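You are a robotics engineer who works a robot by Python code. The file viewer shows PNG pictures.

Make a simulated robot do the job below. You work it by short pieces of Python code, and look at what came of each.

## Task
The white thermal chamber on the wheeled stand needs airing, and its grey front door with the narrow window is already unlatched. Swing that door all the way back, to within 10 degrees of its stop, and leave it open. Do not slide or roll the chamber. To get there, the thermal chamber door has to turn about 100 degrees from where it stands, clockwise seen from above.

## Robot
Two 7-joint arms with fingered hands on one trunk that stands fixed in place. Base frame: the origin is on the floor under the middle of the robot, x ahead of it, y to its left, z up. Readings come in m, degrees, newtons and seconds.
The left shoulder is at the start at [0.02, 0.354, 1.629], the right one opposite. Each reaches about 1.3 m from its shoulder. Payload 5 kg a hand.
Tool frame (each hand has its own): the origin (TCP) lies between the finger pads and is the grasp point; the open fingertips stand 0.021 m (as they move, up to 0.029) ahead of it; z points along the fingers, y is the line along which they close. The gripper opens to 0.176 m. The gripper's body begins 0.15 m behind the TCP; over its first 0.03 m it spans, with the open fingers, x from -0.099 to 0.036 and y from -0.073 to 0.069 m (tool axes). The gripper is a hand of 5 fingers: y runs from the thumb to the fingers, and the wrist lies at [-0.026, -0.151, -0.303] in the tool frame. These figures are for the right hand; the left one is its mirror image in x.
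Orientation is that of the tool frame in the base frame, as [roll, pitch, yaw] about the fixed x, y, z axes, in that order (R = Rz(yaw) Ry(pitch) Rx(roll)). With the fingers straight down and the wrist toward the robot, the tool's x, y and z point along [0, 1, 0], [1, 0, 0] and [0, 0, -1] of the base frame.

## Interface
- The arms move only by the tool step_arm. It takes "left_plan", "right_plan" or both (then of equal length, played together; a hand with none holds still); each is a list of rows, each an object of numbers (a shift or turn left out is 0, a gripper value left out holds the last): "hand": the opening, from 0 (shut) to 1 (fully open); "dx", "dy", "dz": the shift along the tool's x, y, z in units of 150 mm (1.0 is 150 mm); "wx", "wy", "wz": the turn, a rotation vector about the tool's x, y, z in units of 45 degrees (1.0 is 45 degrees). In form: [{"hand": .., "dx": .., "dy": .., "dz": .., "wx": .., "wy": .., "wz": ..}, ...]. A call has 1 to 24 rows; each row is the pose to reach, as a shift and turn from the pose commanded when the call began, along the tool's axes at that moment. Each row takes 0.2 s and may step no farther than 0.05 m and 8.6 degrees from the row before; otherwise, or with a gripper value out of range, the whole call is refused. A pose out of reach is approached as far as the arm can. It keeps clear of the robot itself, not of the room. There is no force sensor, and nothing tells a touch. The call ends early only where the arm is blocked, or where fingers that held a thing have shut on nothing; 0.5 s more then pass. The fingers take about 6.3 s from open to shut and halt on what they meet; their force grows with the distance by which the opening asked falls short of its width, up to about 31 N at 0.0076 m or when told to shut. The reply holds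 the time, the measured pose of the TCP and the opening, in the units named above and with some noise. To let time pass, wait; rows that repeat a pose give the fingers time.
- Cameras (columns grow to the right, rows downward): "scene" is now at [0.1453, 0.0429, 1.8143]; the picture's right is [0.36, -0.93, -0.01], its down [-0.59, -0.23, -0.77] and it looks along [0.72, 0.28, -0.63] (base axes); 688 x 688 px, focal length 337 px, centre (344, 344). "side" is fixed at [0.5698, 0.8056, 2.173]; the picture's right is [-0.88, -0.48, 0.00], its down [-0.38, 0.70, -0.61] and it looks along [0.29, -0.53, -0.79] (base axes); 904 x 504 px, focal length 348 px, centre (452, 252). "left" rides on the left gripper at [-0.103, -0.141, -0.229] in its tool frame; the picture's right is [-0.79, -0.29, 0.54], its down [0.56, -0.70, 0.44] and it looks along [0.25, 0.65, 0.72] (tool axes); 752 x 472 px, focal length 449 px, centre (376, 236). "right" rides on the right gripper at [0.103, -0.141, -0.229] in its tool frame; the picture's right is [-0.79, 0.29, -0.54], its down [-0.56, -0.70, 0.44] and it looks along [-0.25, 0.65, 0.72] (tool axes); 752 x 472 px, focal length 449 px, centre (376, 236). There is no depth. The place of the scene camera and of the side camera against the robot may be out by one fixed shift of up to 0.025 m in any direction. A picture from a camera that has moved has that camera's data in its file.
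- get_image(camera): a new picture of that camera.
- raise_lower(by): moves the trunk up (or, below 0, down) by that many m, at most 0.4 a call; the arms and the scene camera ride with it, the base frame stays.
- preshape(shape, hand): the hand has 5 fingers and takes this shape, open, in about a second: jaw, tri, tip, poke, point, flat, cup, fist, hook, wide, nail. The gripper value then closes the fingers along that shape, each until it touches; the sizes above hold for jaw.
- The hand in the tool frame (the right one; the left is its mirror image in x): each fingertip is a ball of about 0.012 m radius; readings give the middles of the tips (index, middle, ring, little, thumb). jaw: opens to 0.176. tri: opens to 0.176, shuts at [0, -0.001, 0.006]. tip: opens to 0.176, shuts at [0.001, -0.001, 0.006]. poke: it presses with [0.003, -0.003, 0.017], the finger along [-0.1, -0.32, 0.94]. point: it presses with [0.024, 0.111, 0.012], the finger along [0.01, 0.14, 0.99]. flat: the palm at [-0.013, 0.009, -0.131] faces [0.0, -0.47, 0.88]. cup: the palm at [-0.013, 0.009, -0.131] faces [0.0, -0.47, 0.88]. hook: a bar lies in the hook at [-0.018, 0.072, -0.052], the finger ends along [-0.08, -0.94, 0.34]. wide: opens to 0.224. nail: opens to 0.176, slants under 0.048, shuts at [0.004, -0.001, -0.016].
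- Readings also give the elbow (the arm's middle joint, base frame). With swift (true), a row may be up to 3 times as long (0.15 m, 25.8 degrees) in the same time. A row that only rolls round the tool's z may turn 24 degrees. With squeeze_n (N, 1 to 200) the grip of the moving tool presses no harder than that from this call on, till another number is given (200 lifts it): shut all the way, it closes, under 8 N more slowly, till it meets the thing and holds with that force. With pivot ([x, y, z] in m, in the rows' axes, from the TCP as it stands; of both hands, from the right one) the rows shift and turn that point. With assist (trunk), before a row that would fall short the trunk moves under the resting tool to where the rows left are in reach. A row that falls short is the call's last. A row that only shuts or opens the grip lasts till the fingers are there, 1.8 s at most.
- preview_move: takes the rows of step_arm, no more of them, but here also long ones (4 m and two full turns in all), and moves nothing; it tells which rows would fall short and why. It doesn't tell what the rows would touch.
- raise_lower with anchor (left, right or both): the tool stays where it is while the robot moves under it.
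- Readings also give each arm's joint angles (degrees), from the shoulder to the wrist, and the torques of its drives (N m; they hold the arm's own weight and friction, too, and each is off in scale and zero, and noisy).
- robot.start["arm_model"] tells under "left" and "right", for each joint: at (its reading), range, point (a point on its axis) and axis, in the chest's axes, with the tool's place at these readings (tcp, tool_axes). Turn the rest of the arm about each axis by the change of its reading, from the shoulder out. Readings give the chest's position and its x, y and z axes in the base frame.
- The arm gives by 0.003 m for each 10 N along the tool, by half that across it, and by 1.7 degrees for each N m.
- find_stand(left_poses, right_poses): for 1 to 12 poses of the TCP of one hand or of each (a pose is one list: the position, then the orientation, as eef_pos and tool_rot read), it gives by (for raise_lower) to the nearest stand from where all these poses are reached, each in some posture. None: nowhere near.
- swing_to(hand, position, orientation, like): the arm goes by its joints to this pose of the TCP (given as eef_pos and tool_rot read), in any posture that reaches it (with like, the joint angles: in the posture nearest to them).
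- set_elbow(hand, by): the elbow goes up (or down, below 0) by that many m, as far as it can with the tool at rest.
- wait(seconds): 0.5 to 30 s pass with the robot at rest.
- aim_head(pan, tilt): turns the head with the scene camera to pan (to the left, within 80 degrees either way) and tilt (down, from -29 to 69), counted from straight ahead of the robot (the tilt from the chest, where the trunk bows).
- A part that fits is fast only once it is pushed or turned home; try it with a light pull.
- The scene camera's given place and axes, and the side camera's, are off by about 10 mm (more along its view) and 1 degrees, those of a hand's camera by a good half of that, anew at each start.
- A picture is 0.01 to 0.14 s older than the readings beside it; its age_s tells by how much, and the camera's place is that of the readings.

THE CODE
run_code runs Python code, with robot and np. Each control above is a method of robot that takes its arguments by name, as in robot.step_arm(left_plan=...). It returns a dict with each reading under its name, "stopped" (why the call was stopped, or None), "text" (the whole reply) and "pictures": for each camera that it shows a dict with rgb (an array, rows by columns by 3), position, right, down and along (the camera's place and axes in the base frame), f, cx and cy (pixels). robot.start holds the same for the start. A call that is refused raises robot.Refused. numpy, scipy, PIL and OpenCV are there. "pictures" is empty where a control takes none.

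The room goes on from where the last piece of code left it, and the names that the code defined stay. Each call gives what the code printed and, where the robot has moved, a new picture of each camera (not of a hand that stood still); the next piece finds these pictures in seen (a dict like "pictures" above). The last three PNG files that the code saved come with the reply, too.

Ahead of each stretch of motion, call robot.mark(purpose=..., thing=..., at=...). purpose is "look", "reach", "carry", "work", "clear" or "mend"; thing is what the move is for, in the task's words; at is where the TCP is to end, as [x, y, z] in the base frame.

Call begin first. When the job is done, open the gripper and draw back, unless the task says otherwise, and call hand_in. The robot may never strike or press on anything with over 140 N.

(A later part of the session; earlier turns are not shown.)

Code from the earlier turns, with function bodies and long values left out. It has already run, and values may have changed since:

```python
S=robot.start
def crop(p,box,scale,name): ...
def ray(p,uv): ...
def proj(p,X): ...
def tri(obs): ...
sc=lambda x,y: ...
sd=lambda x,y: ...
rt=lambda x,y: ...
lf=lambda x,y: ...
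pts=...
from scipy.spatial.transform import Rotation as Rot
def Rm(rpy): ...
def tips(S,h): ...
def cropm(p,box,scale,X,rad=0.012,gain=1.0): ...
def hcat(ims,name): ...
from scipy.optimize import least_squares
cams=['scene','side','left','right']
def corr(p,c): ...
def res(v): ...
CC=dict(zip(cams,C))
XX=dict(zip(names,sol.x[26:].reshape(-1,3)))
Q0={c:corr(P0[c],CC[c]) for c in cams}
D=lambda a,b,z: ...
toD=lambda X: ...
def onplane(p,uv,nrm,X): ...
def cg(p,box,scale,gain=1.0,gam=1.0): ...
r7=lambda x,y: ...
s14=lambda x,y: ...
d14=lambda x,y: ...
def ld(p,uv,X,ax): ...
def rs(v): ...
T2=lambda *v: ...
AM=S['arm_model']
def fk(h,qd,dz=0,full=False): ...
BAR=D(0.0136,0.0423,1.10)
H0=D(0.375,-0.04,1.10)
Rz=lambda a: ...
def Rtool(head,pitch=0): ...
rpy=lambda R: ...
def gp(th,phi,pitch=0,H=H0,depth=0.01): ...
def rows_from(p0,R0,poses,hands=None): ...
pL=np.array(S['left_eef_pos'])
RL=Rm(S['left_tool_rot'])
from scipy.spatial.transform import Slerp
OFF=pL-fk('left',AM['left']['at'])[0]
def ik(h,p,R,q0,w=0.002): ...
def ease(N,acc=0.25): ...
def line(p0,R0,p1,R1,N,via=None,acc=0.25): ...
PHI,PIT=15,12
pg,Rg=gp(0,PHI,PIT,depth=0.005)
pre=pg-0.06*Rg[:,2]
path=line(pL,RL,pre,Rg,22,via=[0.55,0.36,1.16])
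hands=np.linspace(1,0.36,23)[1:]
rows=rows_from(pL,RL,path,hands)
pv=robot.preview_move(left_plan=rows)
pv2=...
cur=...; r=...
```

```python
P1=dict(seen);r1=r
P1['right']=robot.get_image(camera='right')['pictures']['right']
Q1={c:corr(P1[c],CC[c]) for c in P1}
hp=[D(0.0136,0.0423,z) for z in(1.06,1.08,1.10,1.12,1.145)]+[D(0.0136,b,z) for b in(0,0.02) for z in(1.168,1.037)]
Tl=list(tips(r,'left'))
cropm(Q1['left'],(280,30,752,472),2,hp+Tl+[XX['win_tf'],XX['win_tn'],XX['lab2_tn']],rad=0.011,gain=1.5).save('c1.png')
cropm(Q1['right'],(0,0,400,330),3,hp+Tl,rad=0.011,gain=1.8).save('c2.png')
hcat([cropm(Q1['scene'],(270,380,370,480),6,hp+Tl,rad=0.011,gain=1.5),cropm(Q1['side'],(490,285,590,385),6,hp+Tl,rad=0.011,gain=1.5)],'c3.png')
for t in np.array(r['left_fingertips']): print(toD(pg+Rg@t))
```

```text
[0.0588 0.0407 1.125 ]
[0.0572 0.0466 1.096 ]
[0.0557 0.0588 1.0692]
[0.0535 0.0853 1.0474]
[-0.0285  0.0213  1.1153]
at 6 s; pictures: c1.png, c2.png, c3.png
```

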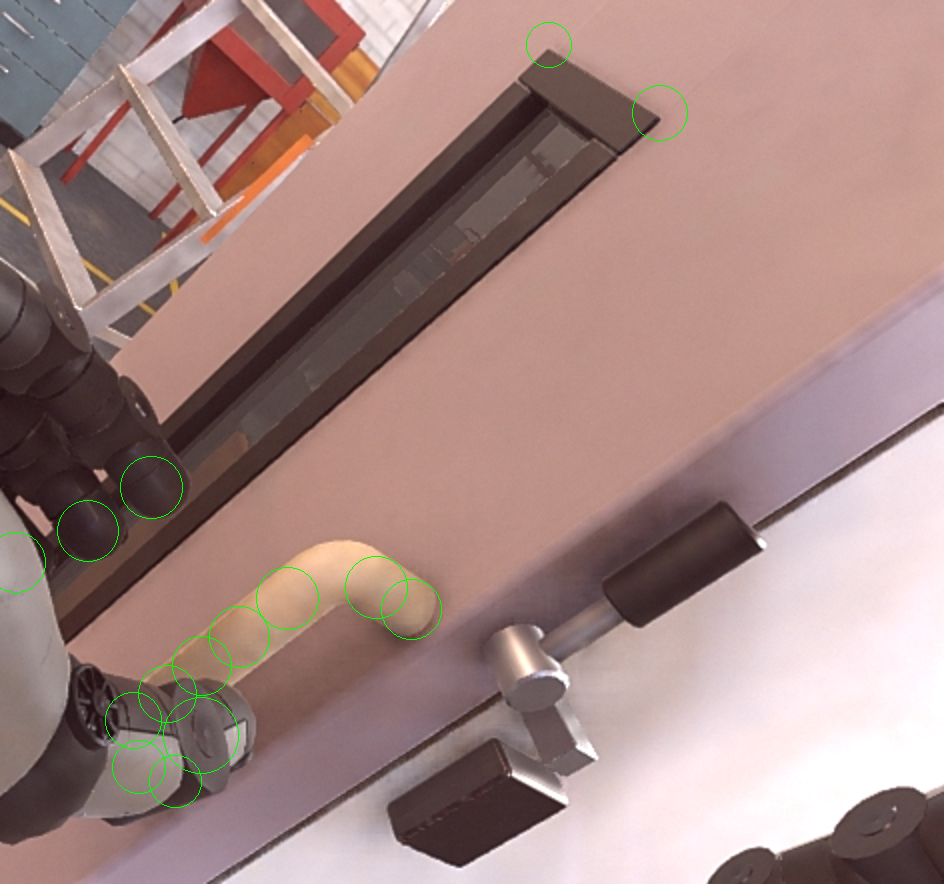

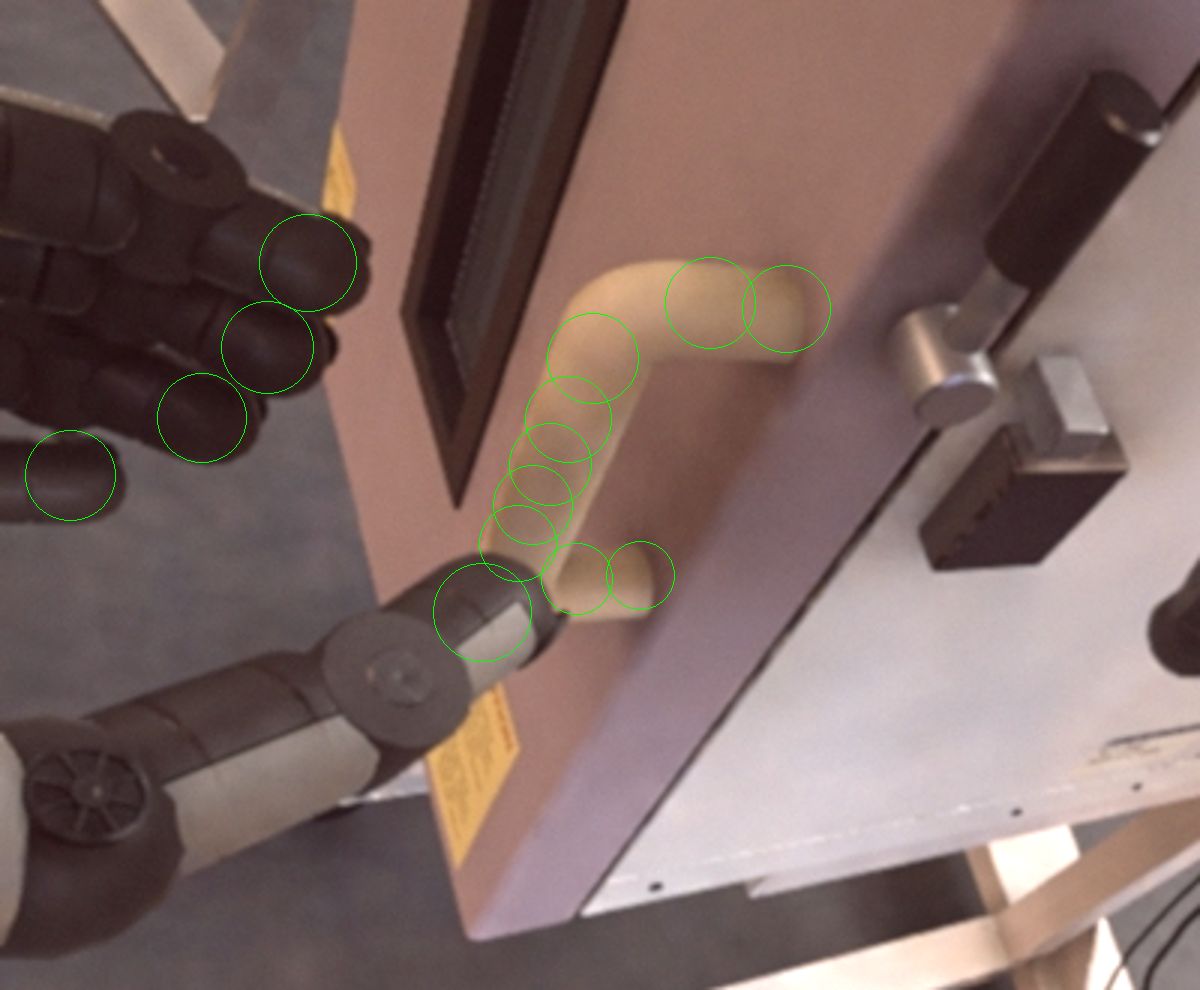

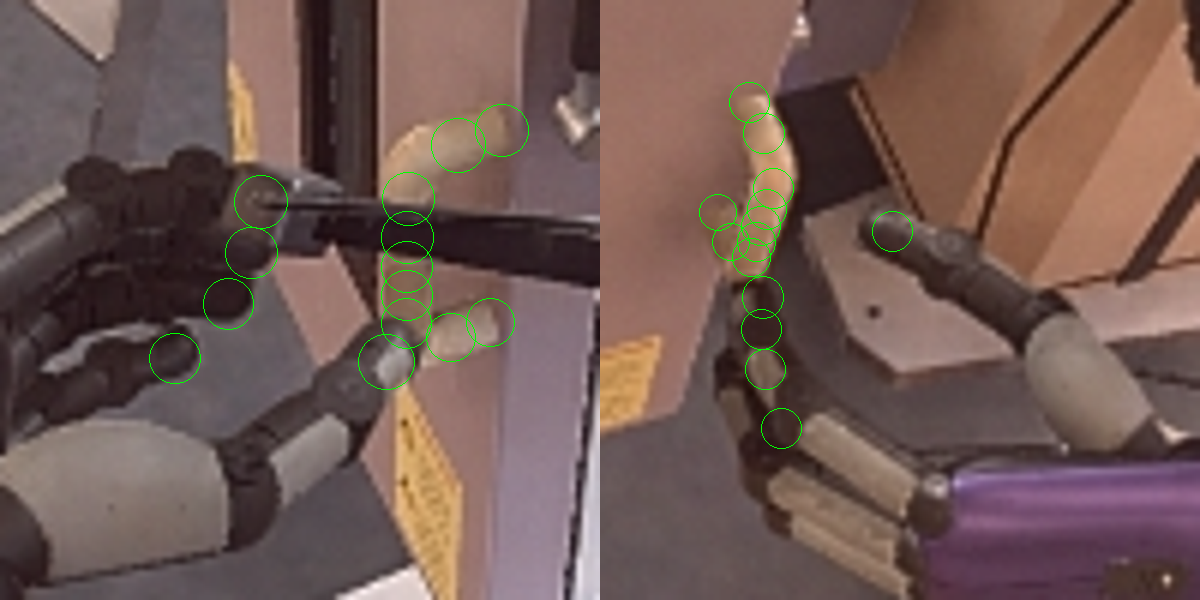

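```python
DEP=0.007
pg,Rg=gp(0,PHI,PIT,depth=DEP)
path=line(*cur,pg,Rg,7)+[(pg,Rg)]
hands=list(np.linspace(0.36,0.25,8)[1:])+[0.0]
r=robot.step_arm(left_plan=rows_from(*cur,path,hands),squeeze_n=25);print(r['text']);cur=(pg,Rg)
for t in tips(r,'left'): print(toD(t))
pr=robot.get_image(camera='right')['pictures']['right']
cropm(corr(pr,CC['right']),(0,0,400,330),3,hp,rad=0.011,gain=1.8).save('c2.png')
r_g=r
```

```text
time: 12.1
left_eef_pos: [0.652, 0.2166, 1.1176]
left_tool_rot: [175.6, 77.6, 146.7]
left_gripper_width: 0.0087
left_shape: jaw
left_fingertips: [[-0.0104, 0.0118, 0.0067], [0.0195, 0.0159, 0.0066], [0.0481, 0.0173, 0.0005], [0.0741, 0.0141, -0.0215], [-0.0012, -0.0193, 0.0053]]
left_joint angles: [-19.4, 11.9, -24.8, 117.7, -67.5, -38.7, 152.7]
left_joint torques: [16.88, -1.49, 0.5, 36.82, -4.39, 2.14, 0.11]
left_elbow: [-0.112, 0.4416, 1.153]
right_eef_pos: [0.5587, 0.0534, 1.1875]
right_tool_rot: [-179.8, -0.1, 89.9]
right_gripper_width: 0.1758
right_shape: jaw
right_fingertips: [[0.0104, 0.1002, 0.0064], [-0.0192, 0.0996, 0.007], [-0.0478, 0.1014, -0.0003], [-0.075, 0.0978, -0.0323], [0.0005, -0.1008, 0.0037]]
right_joint angles: [33.0, 1.5, -58.7, 119.9, -3.5, -116.2, 57.3]
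right_joint torques: [30.48, -12.89, 22.4, 28.88, -4.23, 3.28, 0.42]
right_elbow: [0.3115, -0.3356, 1.221]
left joints allow a turn about the tool's z of: [270.0, -130.0]
trunk travel left (down, up): [-0.786, 0.015]
chest position: [0.023, 0.0007, 1.6279]
chest axes: [[0.9999, 0.0, -0.0138], [0.0, 1.0, 0.0001], [0.0138, -0.0001, 0.9999]]
head pan, tilt: [21.2, 38.5]
[0.0278 0.0305 1.1265]
[0.0306 0.0379 1.0974]
[0.0293 0.0501 1.0708]
[0.0197 0.0755 1.0501]
[-0.003   0.0258  1.1173]
at 12 s; pictures: scene, left, side, c2.png
```

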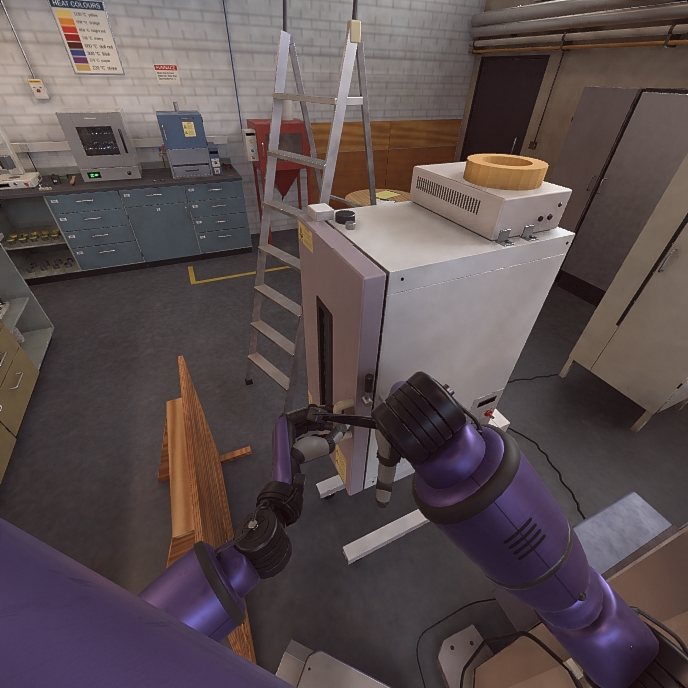

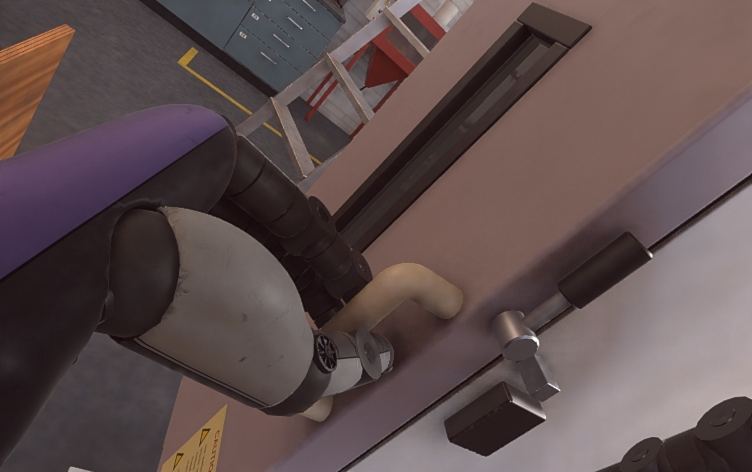

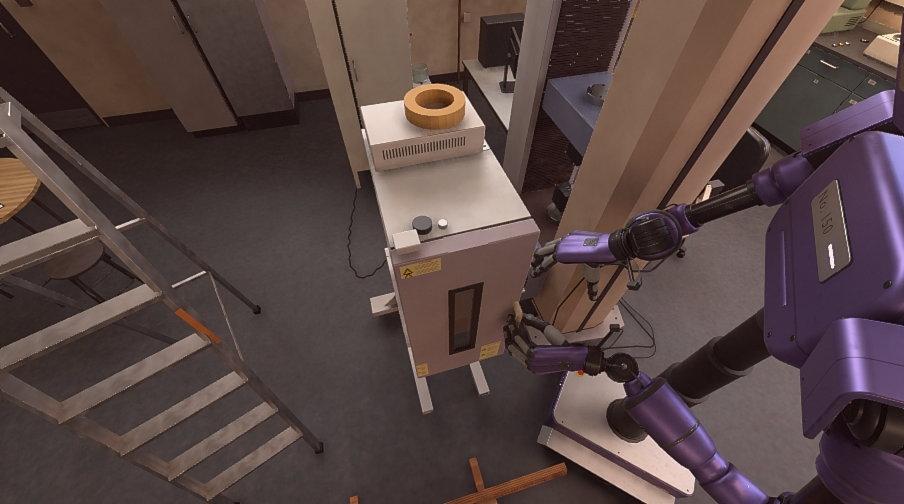

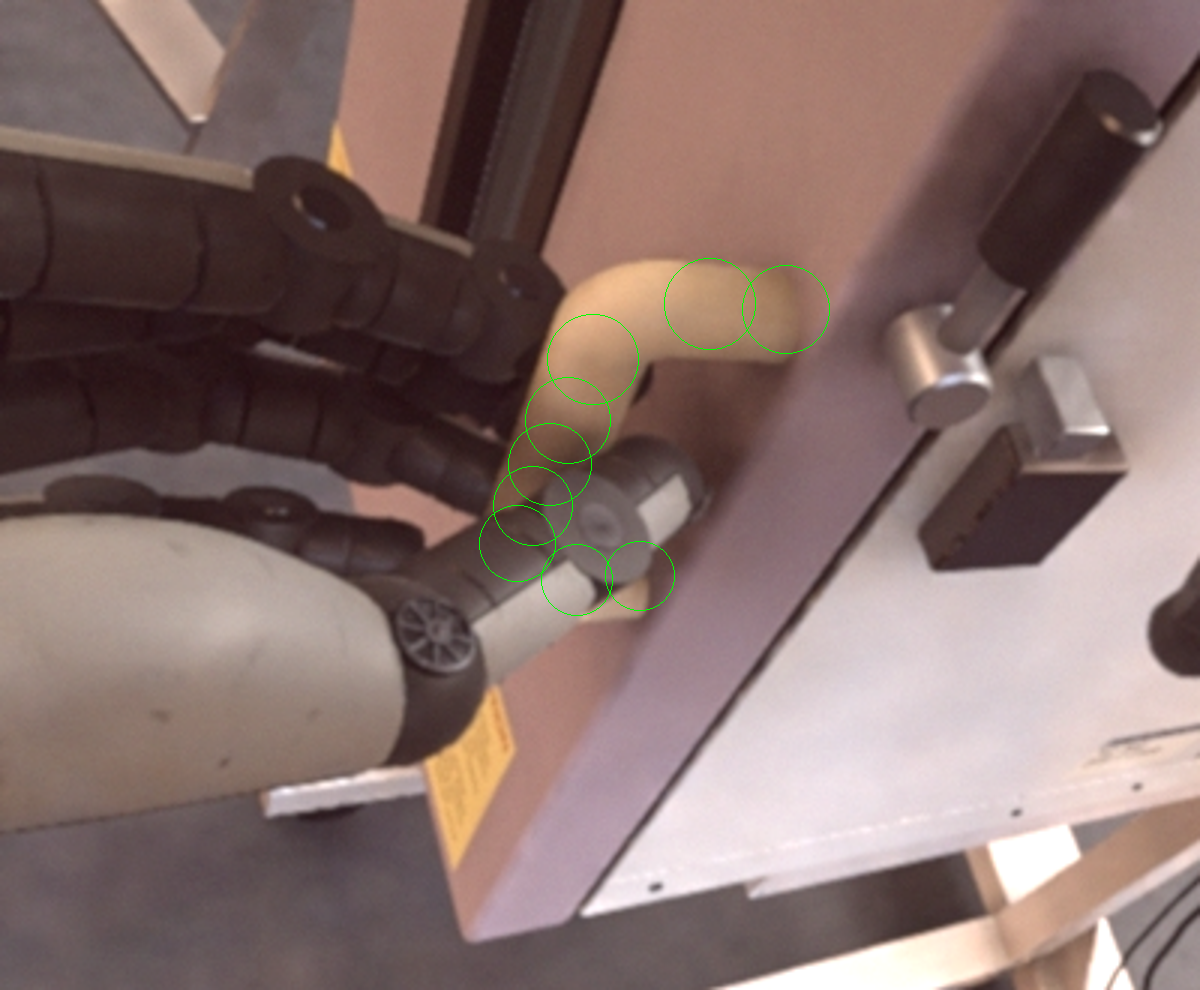

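```python
for end,N in((16,10),(66,24)):
    path=[gp(th,PHI,PIT,depth=DEP) for th in end*ease(N)]
    print(robot.preview_move(left_plan=rows_from(*cur,path))['text'])
qd=np.array(r['left_joint angles'])
for th in range(0,71,5):
    p,R=gp(th,PHI,PIT,depth=DEP)
    qd,e=ik('left',p,R,qd);print(th,np.round(p,3),np.round(qd),round(e,4),np.round(fk('left',qd,full=True)[2][[3,5]]+OFF,2).tolist())
```

```text
every row is in reach
left fingertips at the last pose, as now bent (base frame): [[0.621, 0.312, 1.126], [0.62, 0.318, 1.098], [0.613, 0.328, 1.07], [0.591, 0.344, 1.05], [0.597, 0.291, 1.117]]
every row is in reach
left fingertips at the last pose, as now bent (base frame): [[0.653, 0.608, 1.126], [0.658, 0.613, 1.098], [0.661, 0.625, 1.071], [0.659, 0.652, 1.05], [0.623, 0.614, 1.118]]
0 [0.653 0.217 1.117] [-19.  12. -25. 118. -65. -39. 151.] 0.0 [[-0.09, 0.44, 1.14], [0.32, 0.23, 1.15]]
5 [0.636 0.244 1.117] [-21.  19. -23. 121. -60. -35. 153.] 0.0 [[-0.11, 0.5, 1.16], [0.3, 0.29, 1.15]]
10 [0.621 0.273 1.117] [-24.  26. -20. 122. -56. -30. 156.] 0.0 [[-0.11, 0.56, 1.19], [0.29, 0.34, 1.15]]
15 [0.61  0.303 1.117] [-26.  32. -16. 122. -54. -23. 159.] 0.0 [[-0.12, 0.61, 1.22], [0.29, 0.4, 1.15]]
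20 [0.6   0.333 1.117] [-29.  36. -10. 121. -54. -14. 163.] 0.0 [[-0.13, 0.64, 1.24], [0.29, 0.46, 1.15]]
25 [0.594 0.365 1.117] [-31.  37.  -4. 118. -53.  -4. 165.] 0.0 [[-0.14, 0.66, 1.26], [0.29, 0.52, 1.15]]
30 [0.59  0.397 1.117] [-31.  38.   2. 115. -51.   7. 166.] 0.0 [[-0.14, 0.67, 1.27], [0.3, 0.58, 1.15]]
35 [0.589 0.429 1.117] [-30.  40.   6. 110. -48.  17. 165.] 0.0 [[-0.12, 0.68, 1.27], [0.32, 0.63, 1.15]]
40 [0.59  0.461 1.117] [-28.  42.   8. 104. -45.  27. 164.] 0.0 [[-0.1, 0.69, 1.28], [0.34, 0.69, 1.15]]
45 [0.595 0.492 1.117] [-25.  45.   8.  98. -43.  36. 163.] 0.0 [[-0.08, 0.71, 1.28], [0.37, 0.74, 1.15]]
50 [0.602 0.524 1.117] [-19.  47.   7.  90. -41.  45. 162.] 0.0 [[-0.04, 0.72, 1.29], [0.4, 0.79, 1.15]]
55 [0.612 0.554 1.117] [-13.  49.   5.  81. -41.  55. 161.] 0.0 [[0.0, 0.73, 1.29], [0.43, 0.84, 1.15]]
60 [0.625 0.584 1.117] [ -4.  50.   1.  71. -41.  65. 160.] 0.0 [[0.05, 0.74, 1.3], [0.47, 0.88, 1.15]]
65 [0.64  0.612 1.117] [  7.  50.  -4.  59. -43.  76. 158.] 0.0 [[0.11, 0.73, 1.3], [0.51, 0.92, 1.15]]
70 [0.657 0.639 1.117] [ 21.  48. -10.  42. -48.  88. 155.] 0.0 [[0.19, 0.72, 1.32], [0.55, 0.96, 1.15]]
at 12 s; pictures: scene, side
```

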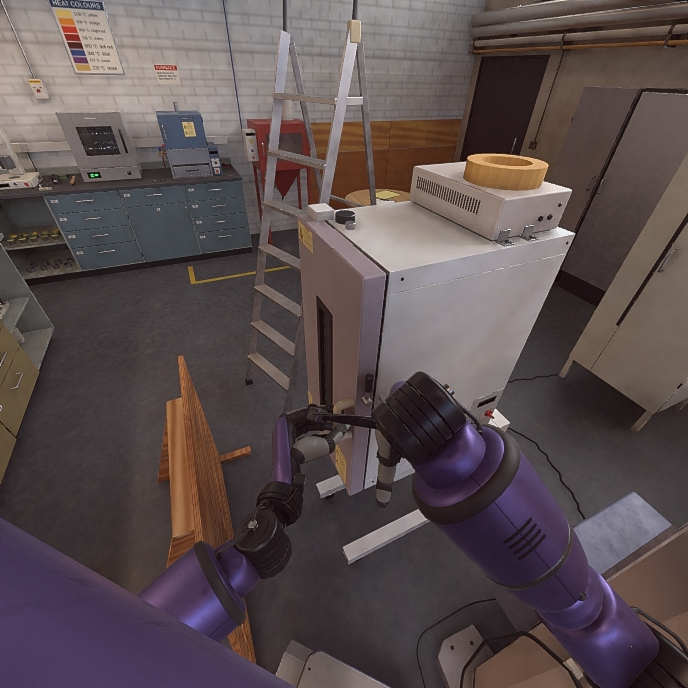

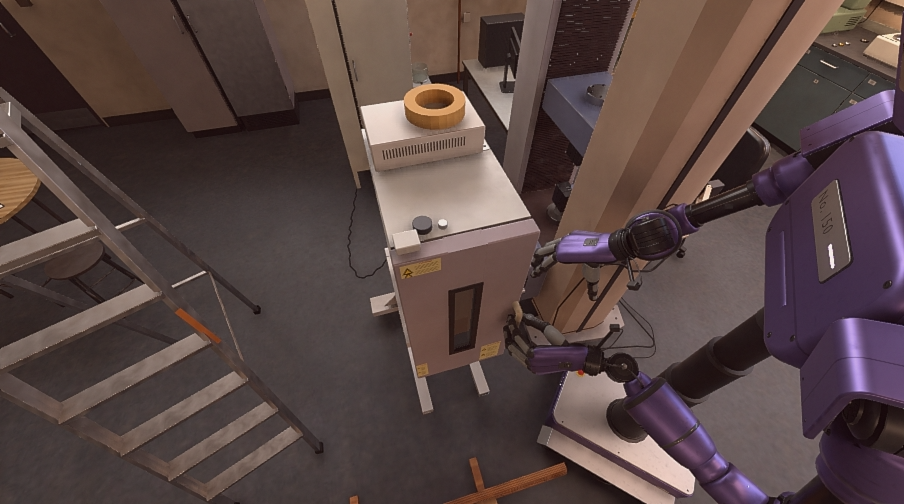

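```python
H0=D(0.37,-0.03,1.118)
path=[gp(th,PHI,PIT,H=H0,depth=DEP) for th in 15*ease(12)]
robot.mark(purpose='work',thing='thermal chamber door',at=[float(x) for x in gp(65,PHI,PIT,H=H0,depth=DEP)[0]])
r=robot.step_arm(left_plan=rows_from(*cur,path));print(r['text']);cur=path[-1];print(cur[0],rpy(cur[1]))
print('rot err',Rot.from_matrix(cur[1].T@Rm(r['left_tool_rot'])).as_rotvec(degrees=True))
P2={c:robot.get_image(camera=c)['pictures'][c] for c in cams};Q2={c:corr(P2[c],CC[c]) for c in cams};r2=r
cg(P2['scene'],(270,190,410,310),8,1.3).save('c1.png')
cg(P2['side'],(375,200,565,400),6,1.3).save('c2.png')
cg(P2['right'],(0,0,752,472),1,1.8).save('c3.png')
```

```text
time: 15.0
left_eef_pos: [0.6032, 0.2973, 1.117]
left_tool_rot: [177.6, 77.8, 133.5]
left_gripper_width: 0.0078
left_shape: jaw
left_fingertips: [[-0.0105, 0.0089, 0.0058], [0.019, 0.014, 0.006], [0.0481, 0.0177, -0.0006], [0.0741, 0.0141, -0.0215], [-0.0004, -0.018, 0.0036]]
left_joint angles: [-28.7, 23.8, -10.1, 121.7, -48.3, -15.4, 147.1]
left_joint torques: [20.37, 11.4, 17.69, 36.89, -2.39, -0.03, 0.34]
left_elbow: [-0.1702, 0.5493, 1.2095]
right_eef_pos: [0.5568, 0.0522, 1.1866]
right_tool_rot: [-179.8, -0.2, 89.9]
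right_gripper_width: 0.1758
right_shape: jaw
right_fingertips: [[0.0104, 0.1002, 0.0064], [-0.0192, 0.0996, 0.007], [-0.0478, 0.1014, -0.0003], [-0.075, 0.0978, -0.0323], [0.0005, -0.1008, 0.0037]]
right_joint angles: [33.0, 1.5, -58.7, 119.9, -3.4, -116.2, 57.3]
right_joint torques: [31.11, -12.54, 24.25, 28.92, -3.98, 3.05, 0.38]
right_elbow: [0.3091, -0.3346, 1.2205]
left joints allow a turn about the tool's z of: [310.0, -140.0]
trunk travel left (down, up): [-0.786, 0.015]
chest position: [0.0202, -0.0, 1.6277]
chest axes: [[0.9999, 0.0, -0.0129], [0.0, 1.0, 0.0003], [0.0129, -0.0003, 0.9999]]
head pan, tilt: [21.2, 38.5]
[0.60829258 0.30004273 1.11654462] [180.          78.         136.31414474]
rot err [0.35164858 0.18754433 0.5938994 ]
at 15 s; pictures: scene, left, side, c1.png, c2.png, c3.png
```

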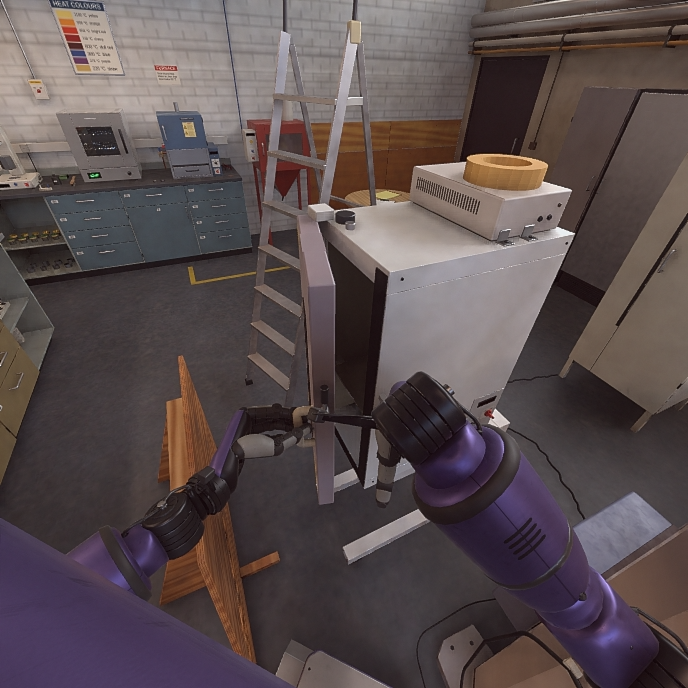

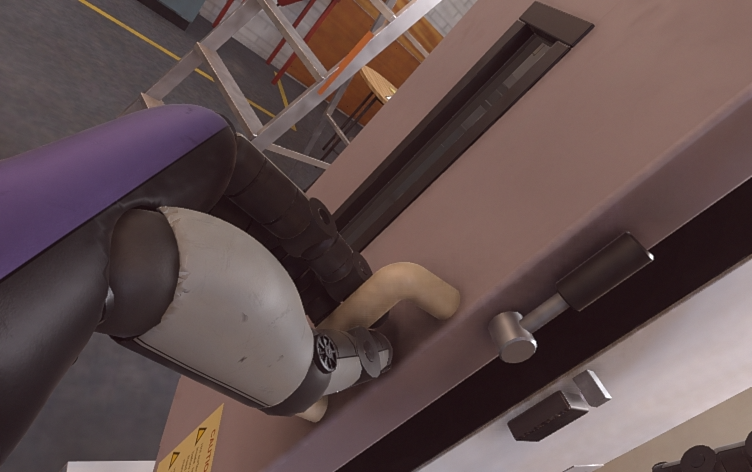

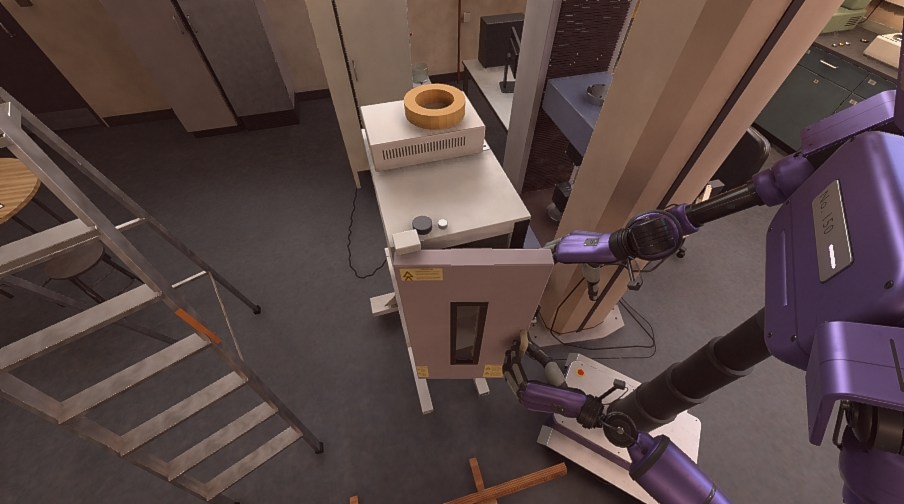

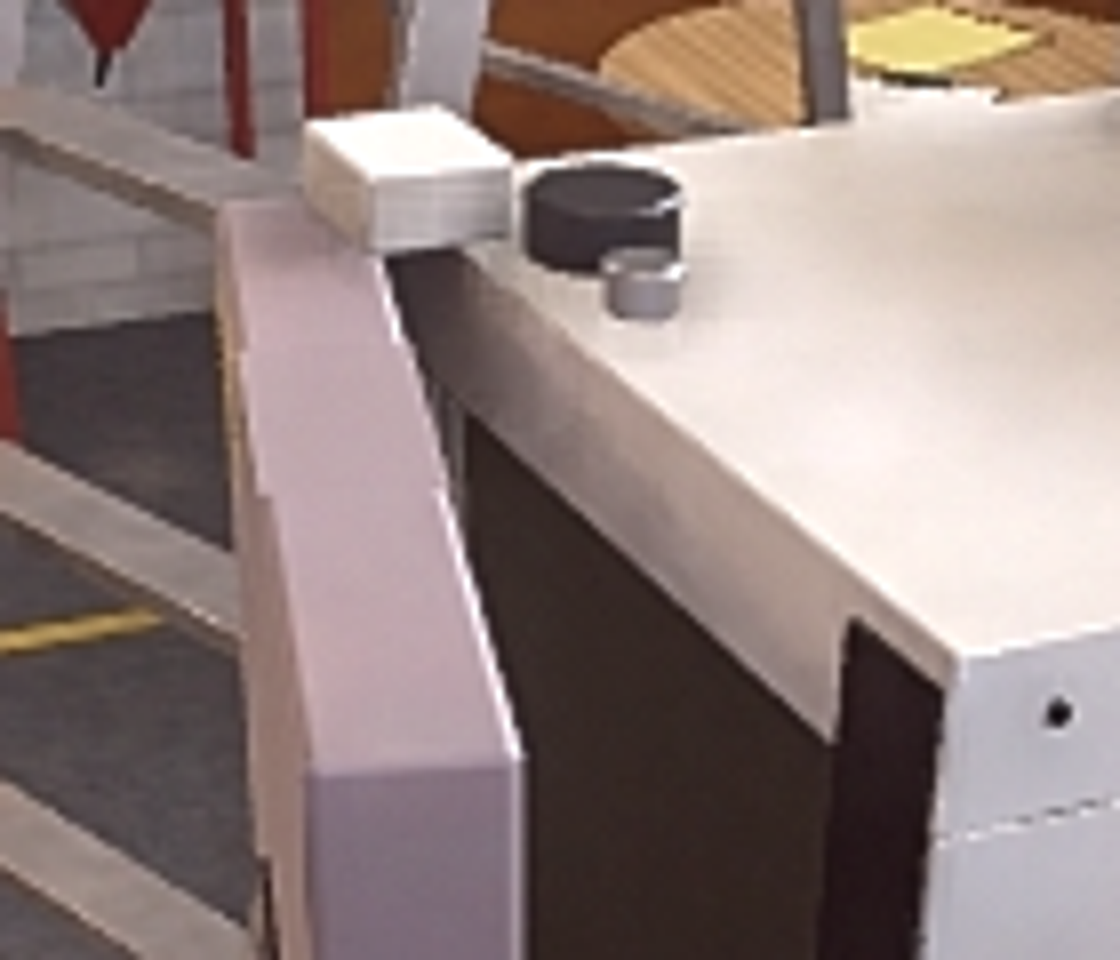

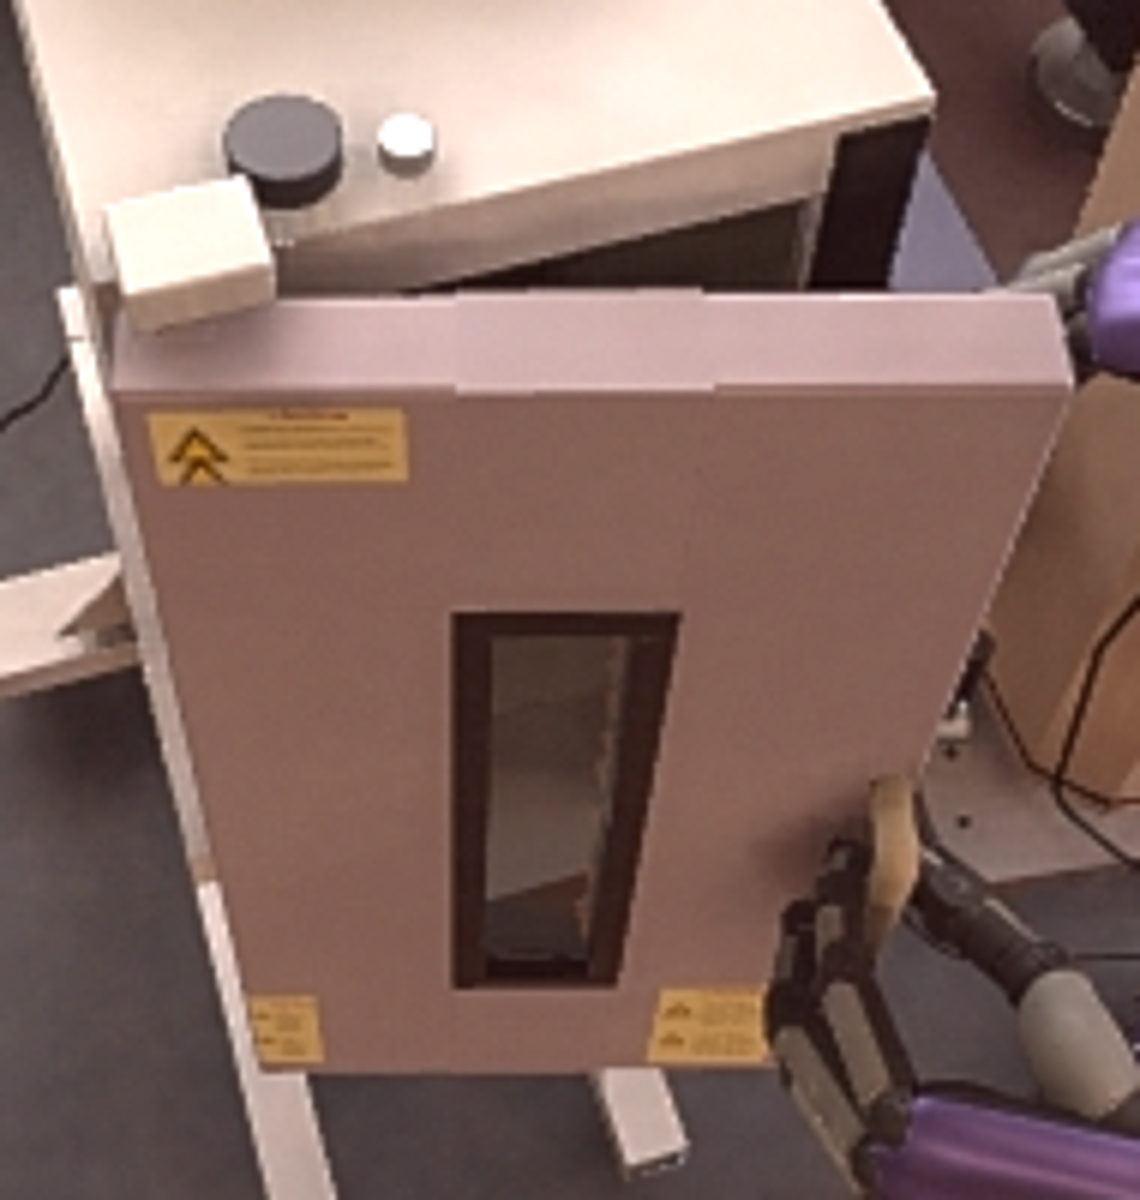

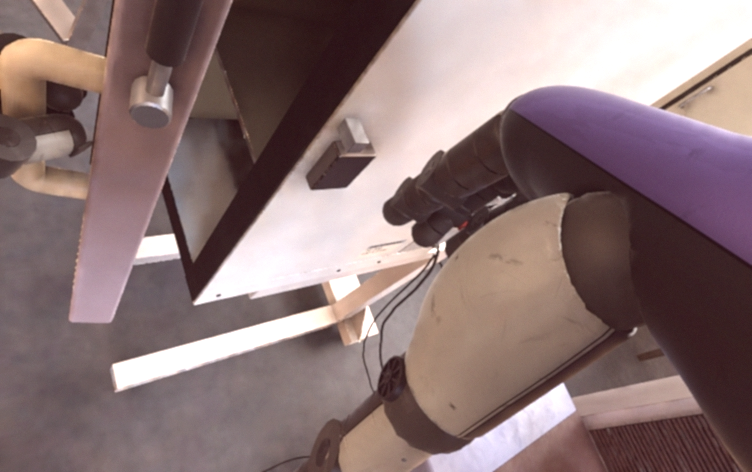

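```python
s6=lambda x,y:np.array((375+x/6,200+y/6))
ob={'top_front_near':s6(1072,390),'top_back_near':s6(1052,295),'top_front_far':s6(113,393),'win_tf':s6(451,612),'win_tn':s6(682,612),'win_bn':s6(617,987),'win_bf':s6(453,989),'bot_front_far':s6(260,1072),'lab_bn':s6(325,1063),'lab_tn':s6(316,996),'lab2_bf':s6(648,1064)}
def rs(v):
    H=D(v[0],v[1],0);o=[]
    for k,uv in ob.items():
        b=proj(Q0['side'],XX[k])-dict(pts[k])['side']
        o+=list(proj(Q0['side'],H+Rz(-v[2])@(XX[k]-H))-uv-b)
    return o
s3=least_squares(rs,[0.37,0,15]);print(s3.x,np.round(s3.fun,1))
def mid(r):
    t=tips(r,'left');return (t[4]+(t[0]+t[1])/2)/2
for b in(-0.01,-0.005,0,0.005):
    H=D(0.373,b,0);print(b,[np.linalg.norm((mid(x)-H)[:2]) for x in(r_g,r2)])
```

```text
[3.79874794e-01 1.95704673e-03 1.59765561e+01] [-0.4 -0.   0.   0.2  0.5  0.1  0.   0.3 -0.  -0.2  0.3  0.   0.2  0.1
  0.3 -0.3 -0.4 -0.5 -0.6  0.5  0.  -0.3]
-0.01 [np.float64(0.36211337048518316), np.float64(0.3625313363770167)]
-0.005 [np.float64(0.36159500550506923), np.float64(0.36072962171390505)]
0 [np.float64(0.36114512723873576), np.float64(0.3589885097164094)]
0.005 [np.float64(0.3607639918982412), np.float64(0.3573088863084153)]
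at 15 s; pictures: none, as the robot has not moved
```

```python
H1=D(0.376,-0.001,1.118);print(H1)
ths=15.9+(70-15.9)*ease(24,0.2)
path=[gp(th,PHI+0.9+3*(th-15.9)/54,PIT,H=H1,depth=DEP) for th in ths]
print(path[0][0]-cur[0],path[0][0]-np.array(r['left_eef_pos']))
qd=np.array(r['left_joint angles'])
for p,R in path: qd,e=ik('left',p,R,qd)
print(np.round(qd),e)
rows=rows_from(*cur,path)
pv=robot.preview_move(left_plan=rows);print(pv['text'])
if 'fall short' not in pv['text']:
    robot.mark(purpose='work',thing='thermal chamber door',at=[float(x) for x in path[-1][0]])
    r=robot.step_arm(left_plan=rows);print(r['text']);cur=path[-1];print(cur[0],rpy(cur[1]))
    print('rot err',Rot.from_matrix(cur[1].T@Rm(r['left_tool_rot'])).as_rotvec(degrees=True))
    P3={c:robot.get_image(camera=c)['pictures'][c] for c in cams};Q3={c:corr(P3[c],CC[c]) for c in cams};r3=r
    cg(P3['scene'],(130,180,410,500),4,1.3).save('c1.png')
    cg(P3['side'],(360,200,560,480),4,1.3).save('c2.png')
```

```text
[0.92857436 0.45260493 1.118     ]
[-0.00998413  0.00340187  0.        ] [-0.00489154  0.0061446  -0.00045538]
[  6.  53.  -8.  58. -37.  77. 155.] 6.649203582289843e-07
every row is in reach
left fingertips at the last pose, as now bent (base frame): [[0.621, 0.622, 1.127], [0.627, 0.628, 1.098], [0.632, 0.639, 1.071], [0.63, 0.666, 1.05], [0.595, 0.628, 1.117]]
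time: 20.1
left_eef_pos: [0.613, 0.63, 1.1167]
left_tool_rot: [176.5, 78.6, 80.8]
left_gripper_width: 0.0077
left_shape: jaw
left_fingertips: [[-0.0104, 0.0122, 0.0065], [0.0204, 0.0165, 0.0063], [0.0482, 0.0208, 0.0007], [0.0741, 0.0141, -0.0215], [0.0002, -0.015, 0.0034]]
left_joint angles: [8.3, 55.0, -14.2, 55.4, -32.0, 77.8, 151.3]
left_joint torques: [34.92, 55.24, 22.39, 15.88, 5.78, 1.53, -0.33]
left_elbow: [0.0966, 0.7609, 1.344]
right_eef_pos: [0.5573, 0.0531, 1.1873]
right_tool_rot: [-179.8, -0.2, 89.9]
right_gripper_width: 0.1758
right_shape: jaw
right_fingertips: [[0.0104, 0.1002, 0.0064], [-0.0192, 0.0996, 0.007], [-0.0478, 0.1014, -0.0003], [-0.075, 0.0978, -0.0323], [0.0005, -0.1008, 0.0037]]
right_joint angles: [32.9, 1.6, -58.8, 119.9, -3.5, -116.1, 57.4]
right_joint torques: [30.88, -13.32, 23.97, 28.18, -3.96, 3.14, 0.24]
right_elbow: [0.3077, -0.3346, 1.2209]
left joints allow a turn about the tool's z of: [30.0, -20.0]
trunk travel left (down, up): [-0.786, 0.015]
chest position: [0.0238, -0.0007, 1.6289]
chest axes: [[0.9999, 0.0, -0.014], [0.0001, 1.0, 0.0], [0.014, 0.0, 0.9999]]
head pan, tilt: [21.2, 38.5]
[0.61352623 0.63101815 1.11654462] [180.          78.          85.21970029]
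rot err [ 0.82799441 -0.62664974  0.87733014]
at 20 s; pictures: scene, left, side, c1.png, c2.png
```

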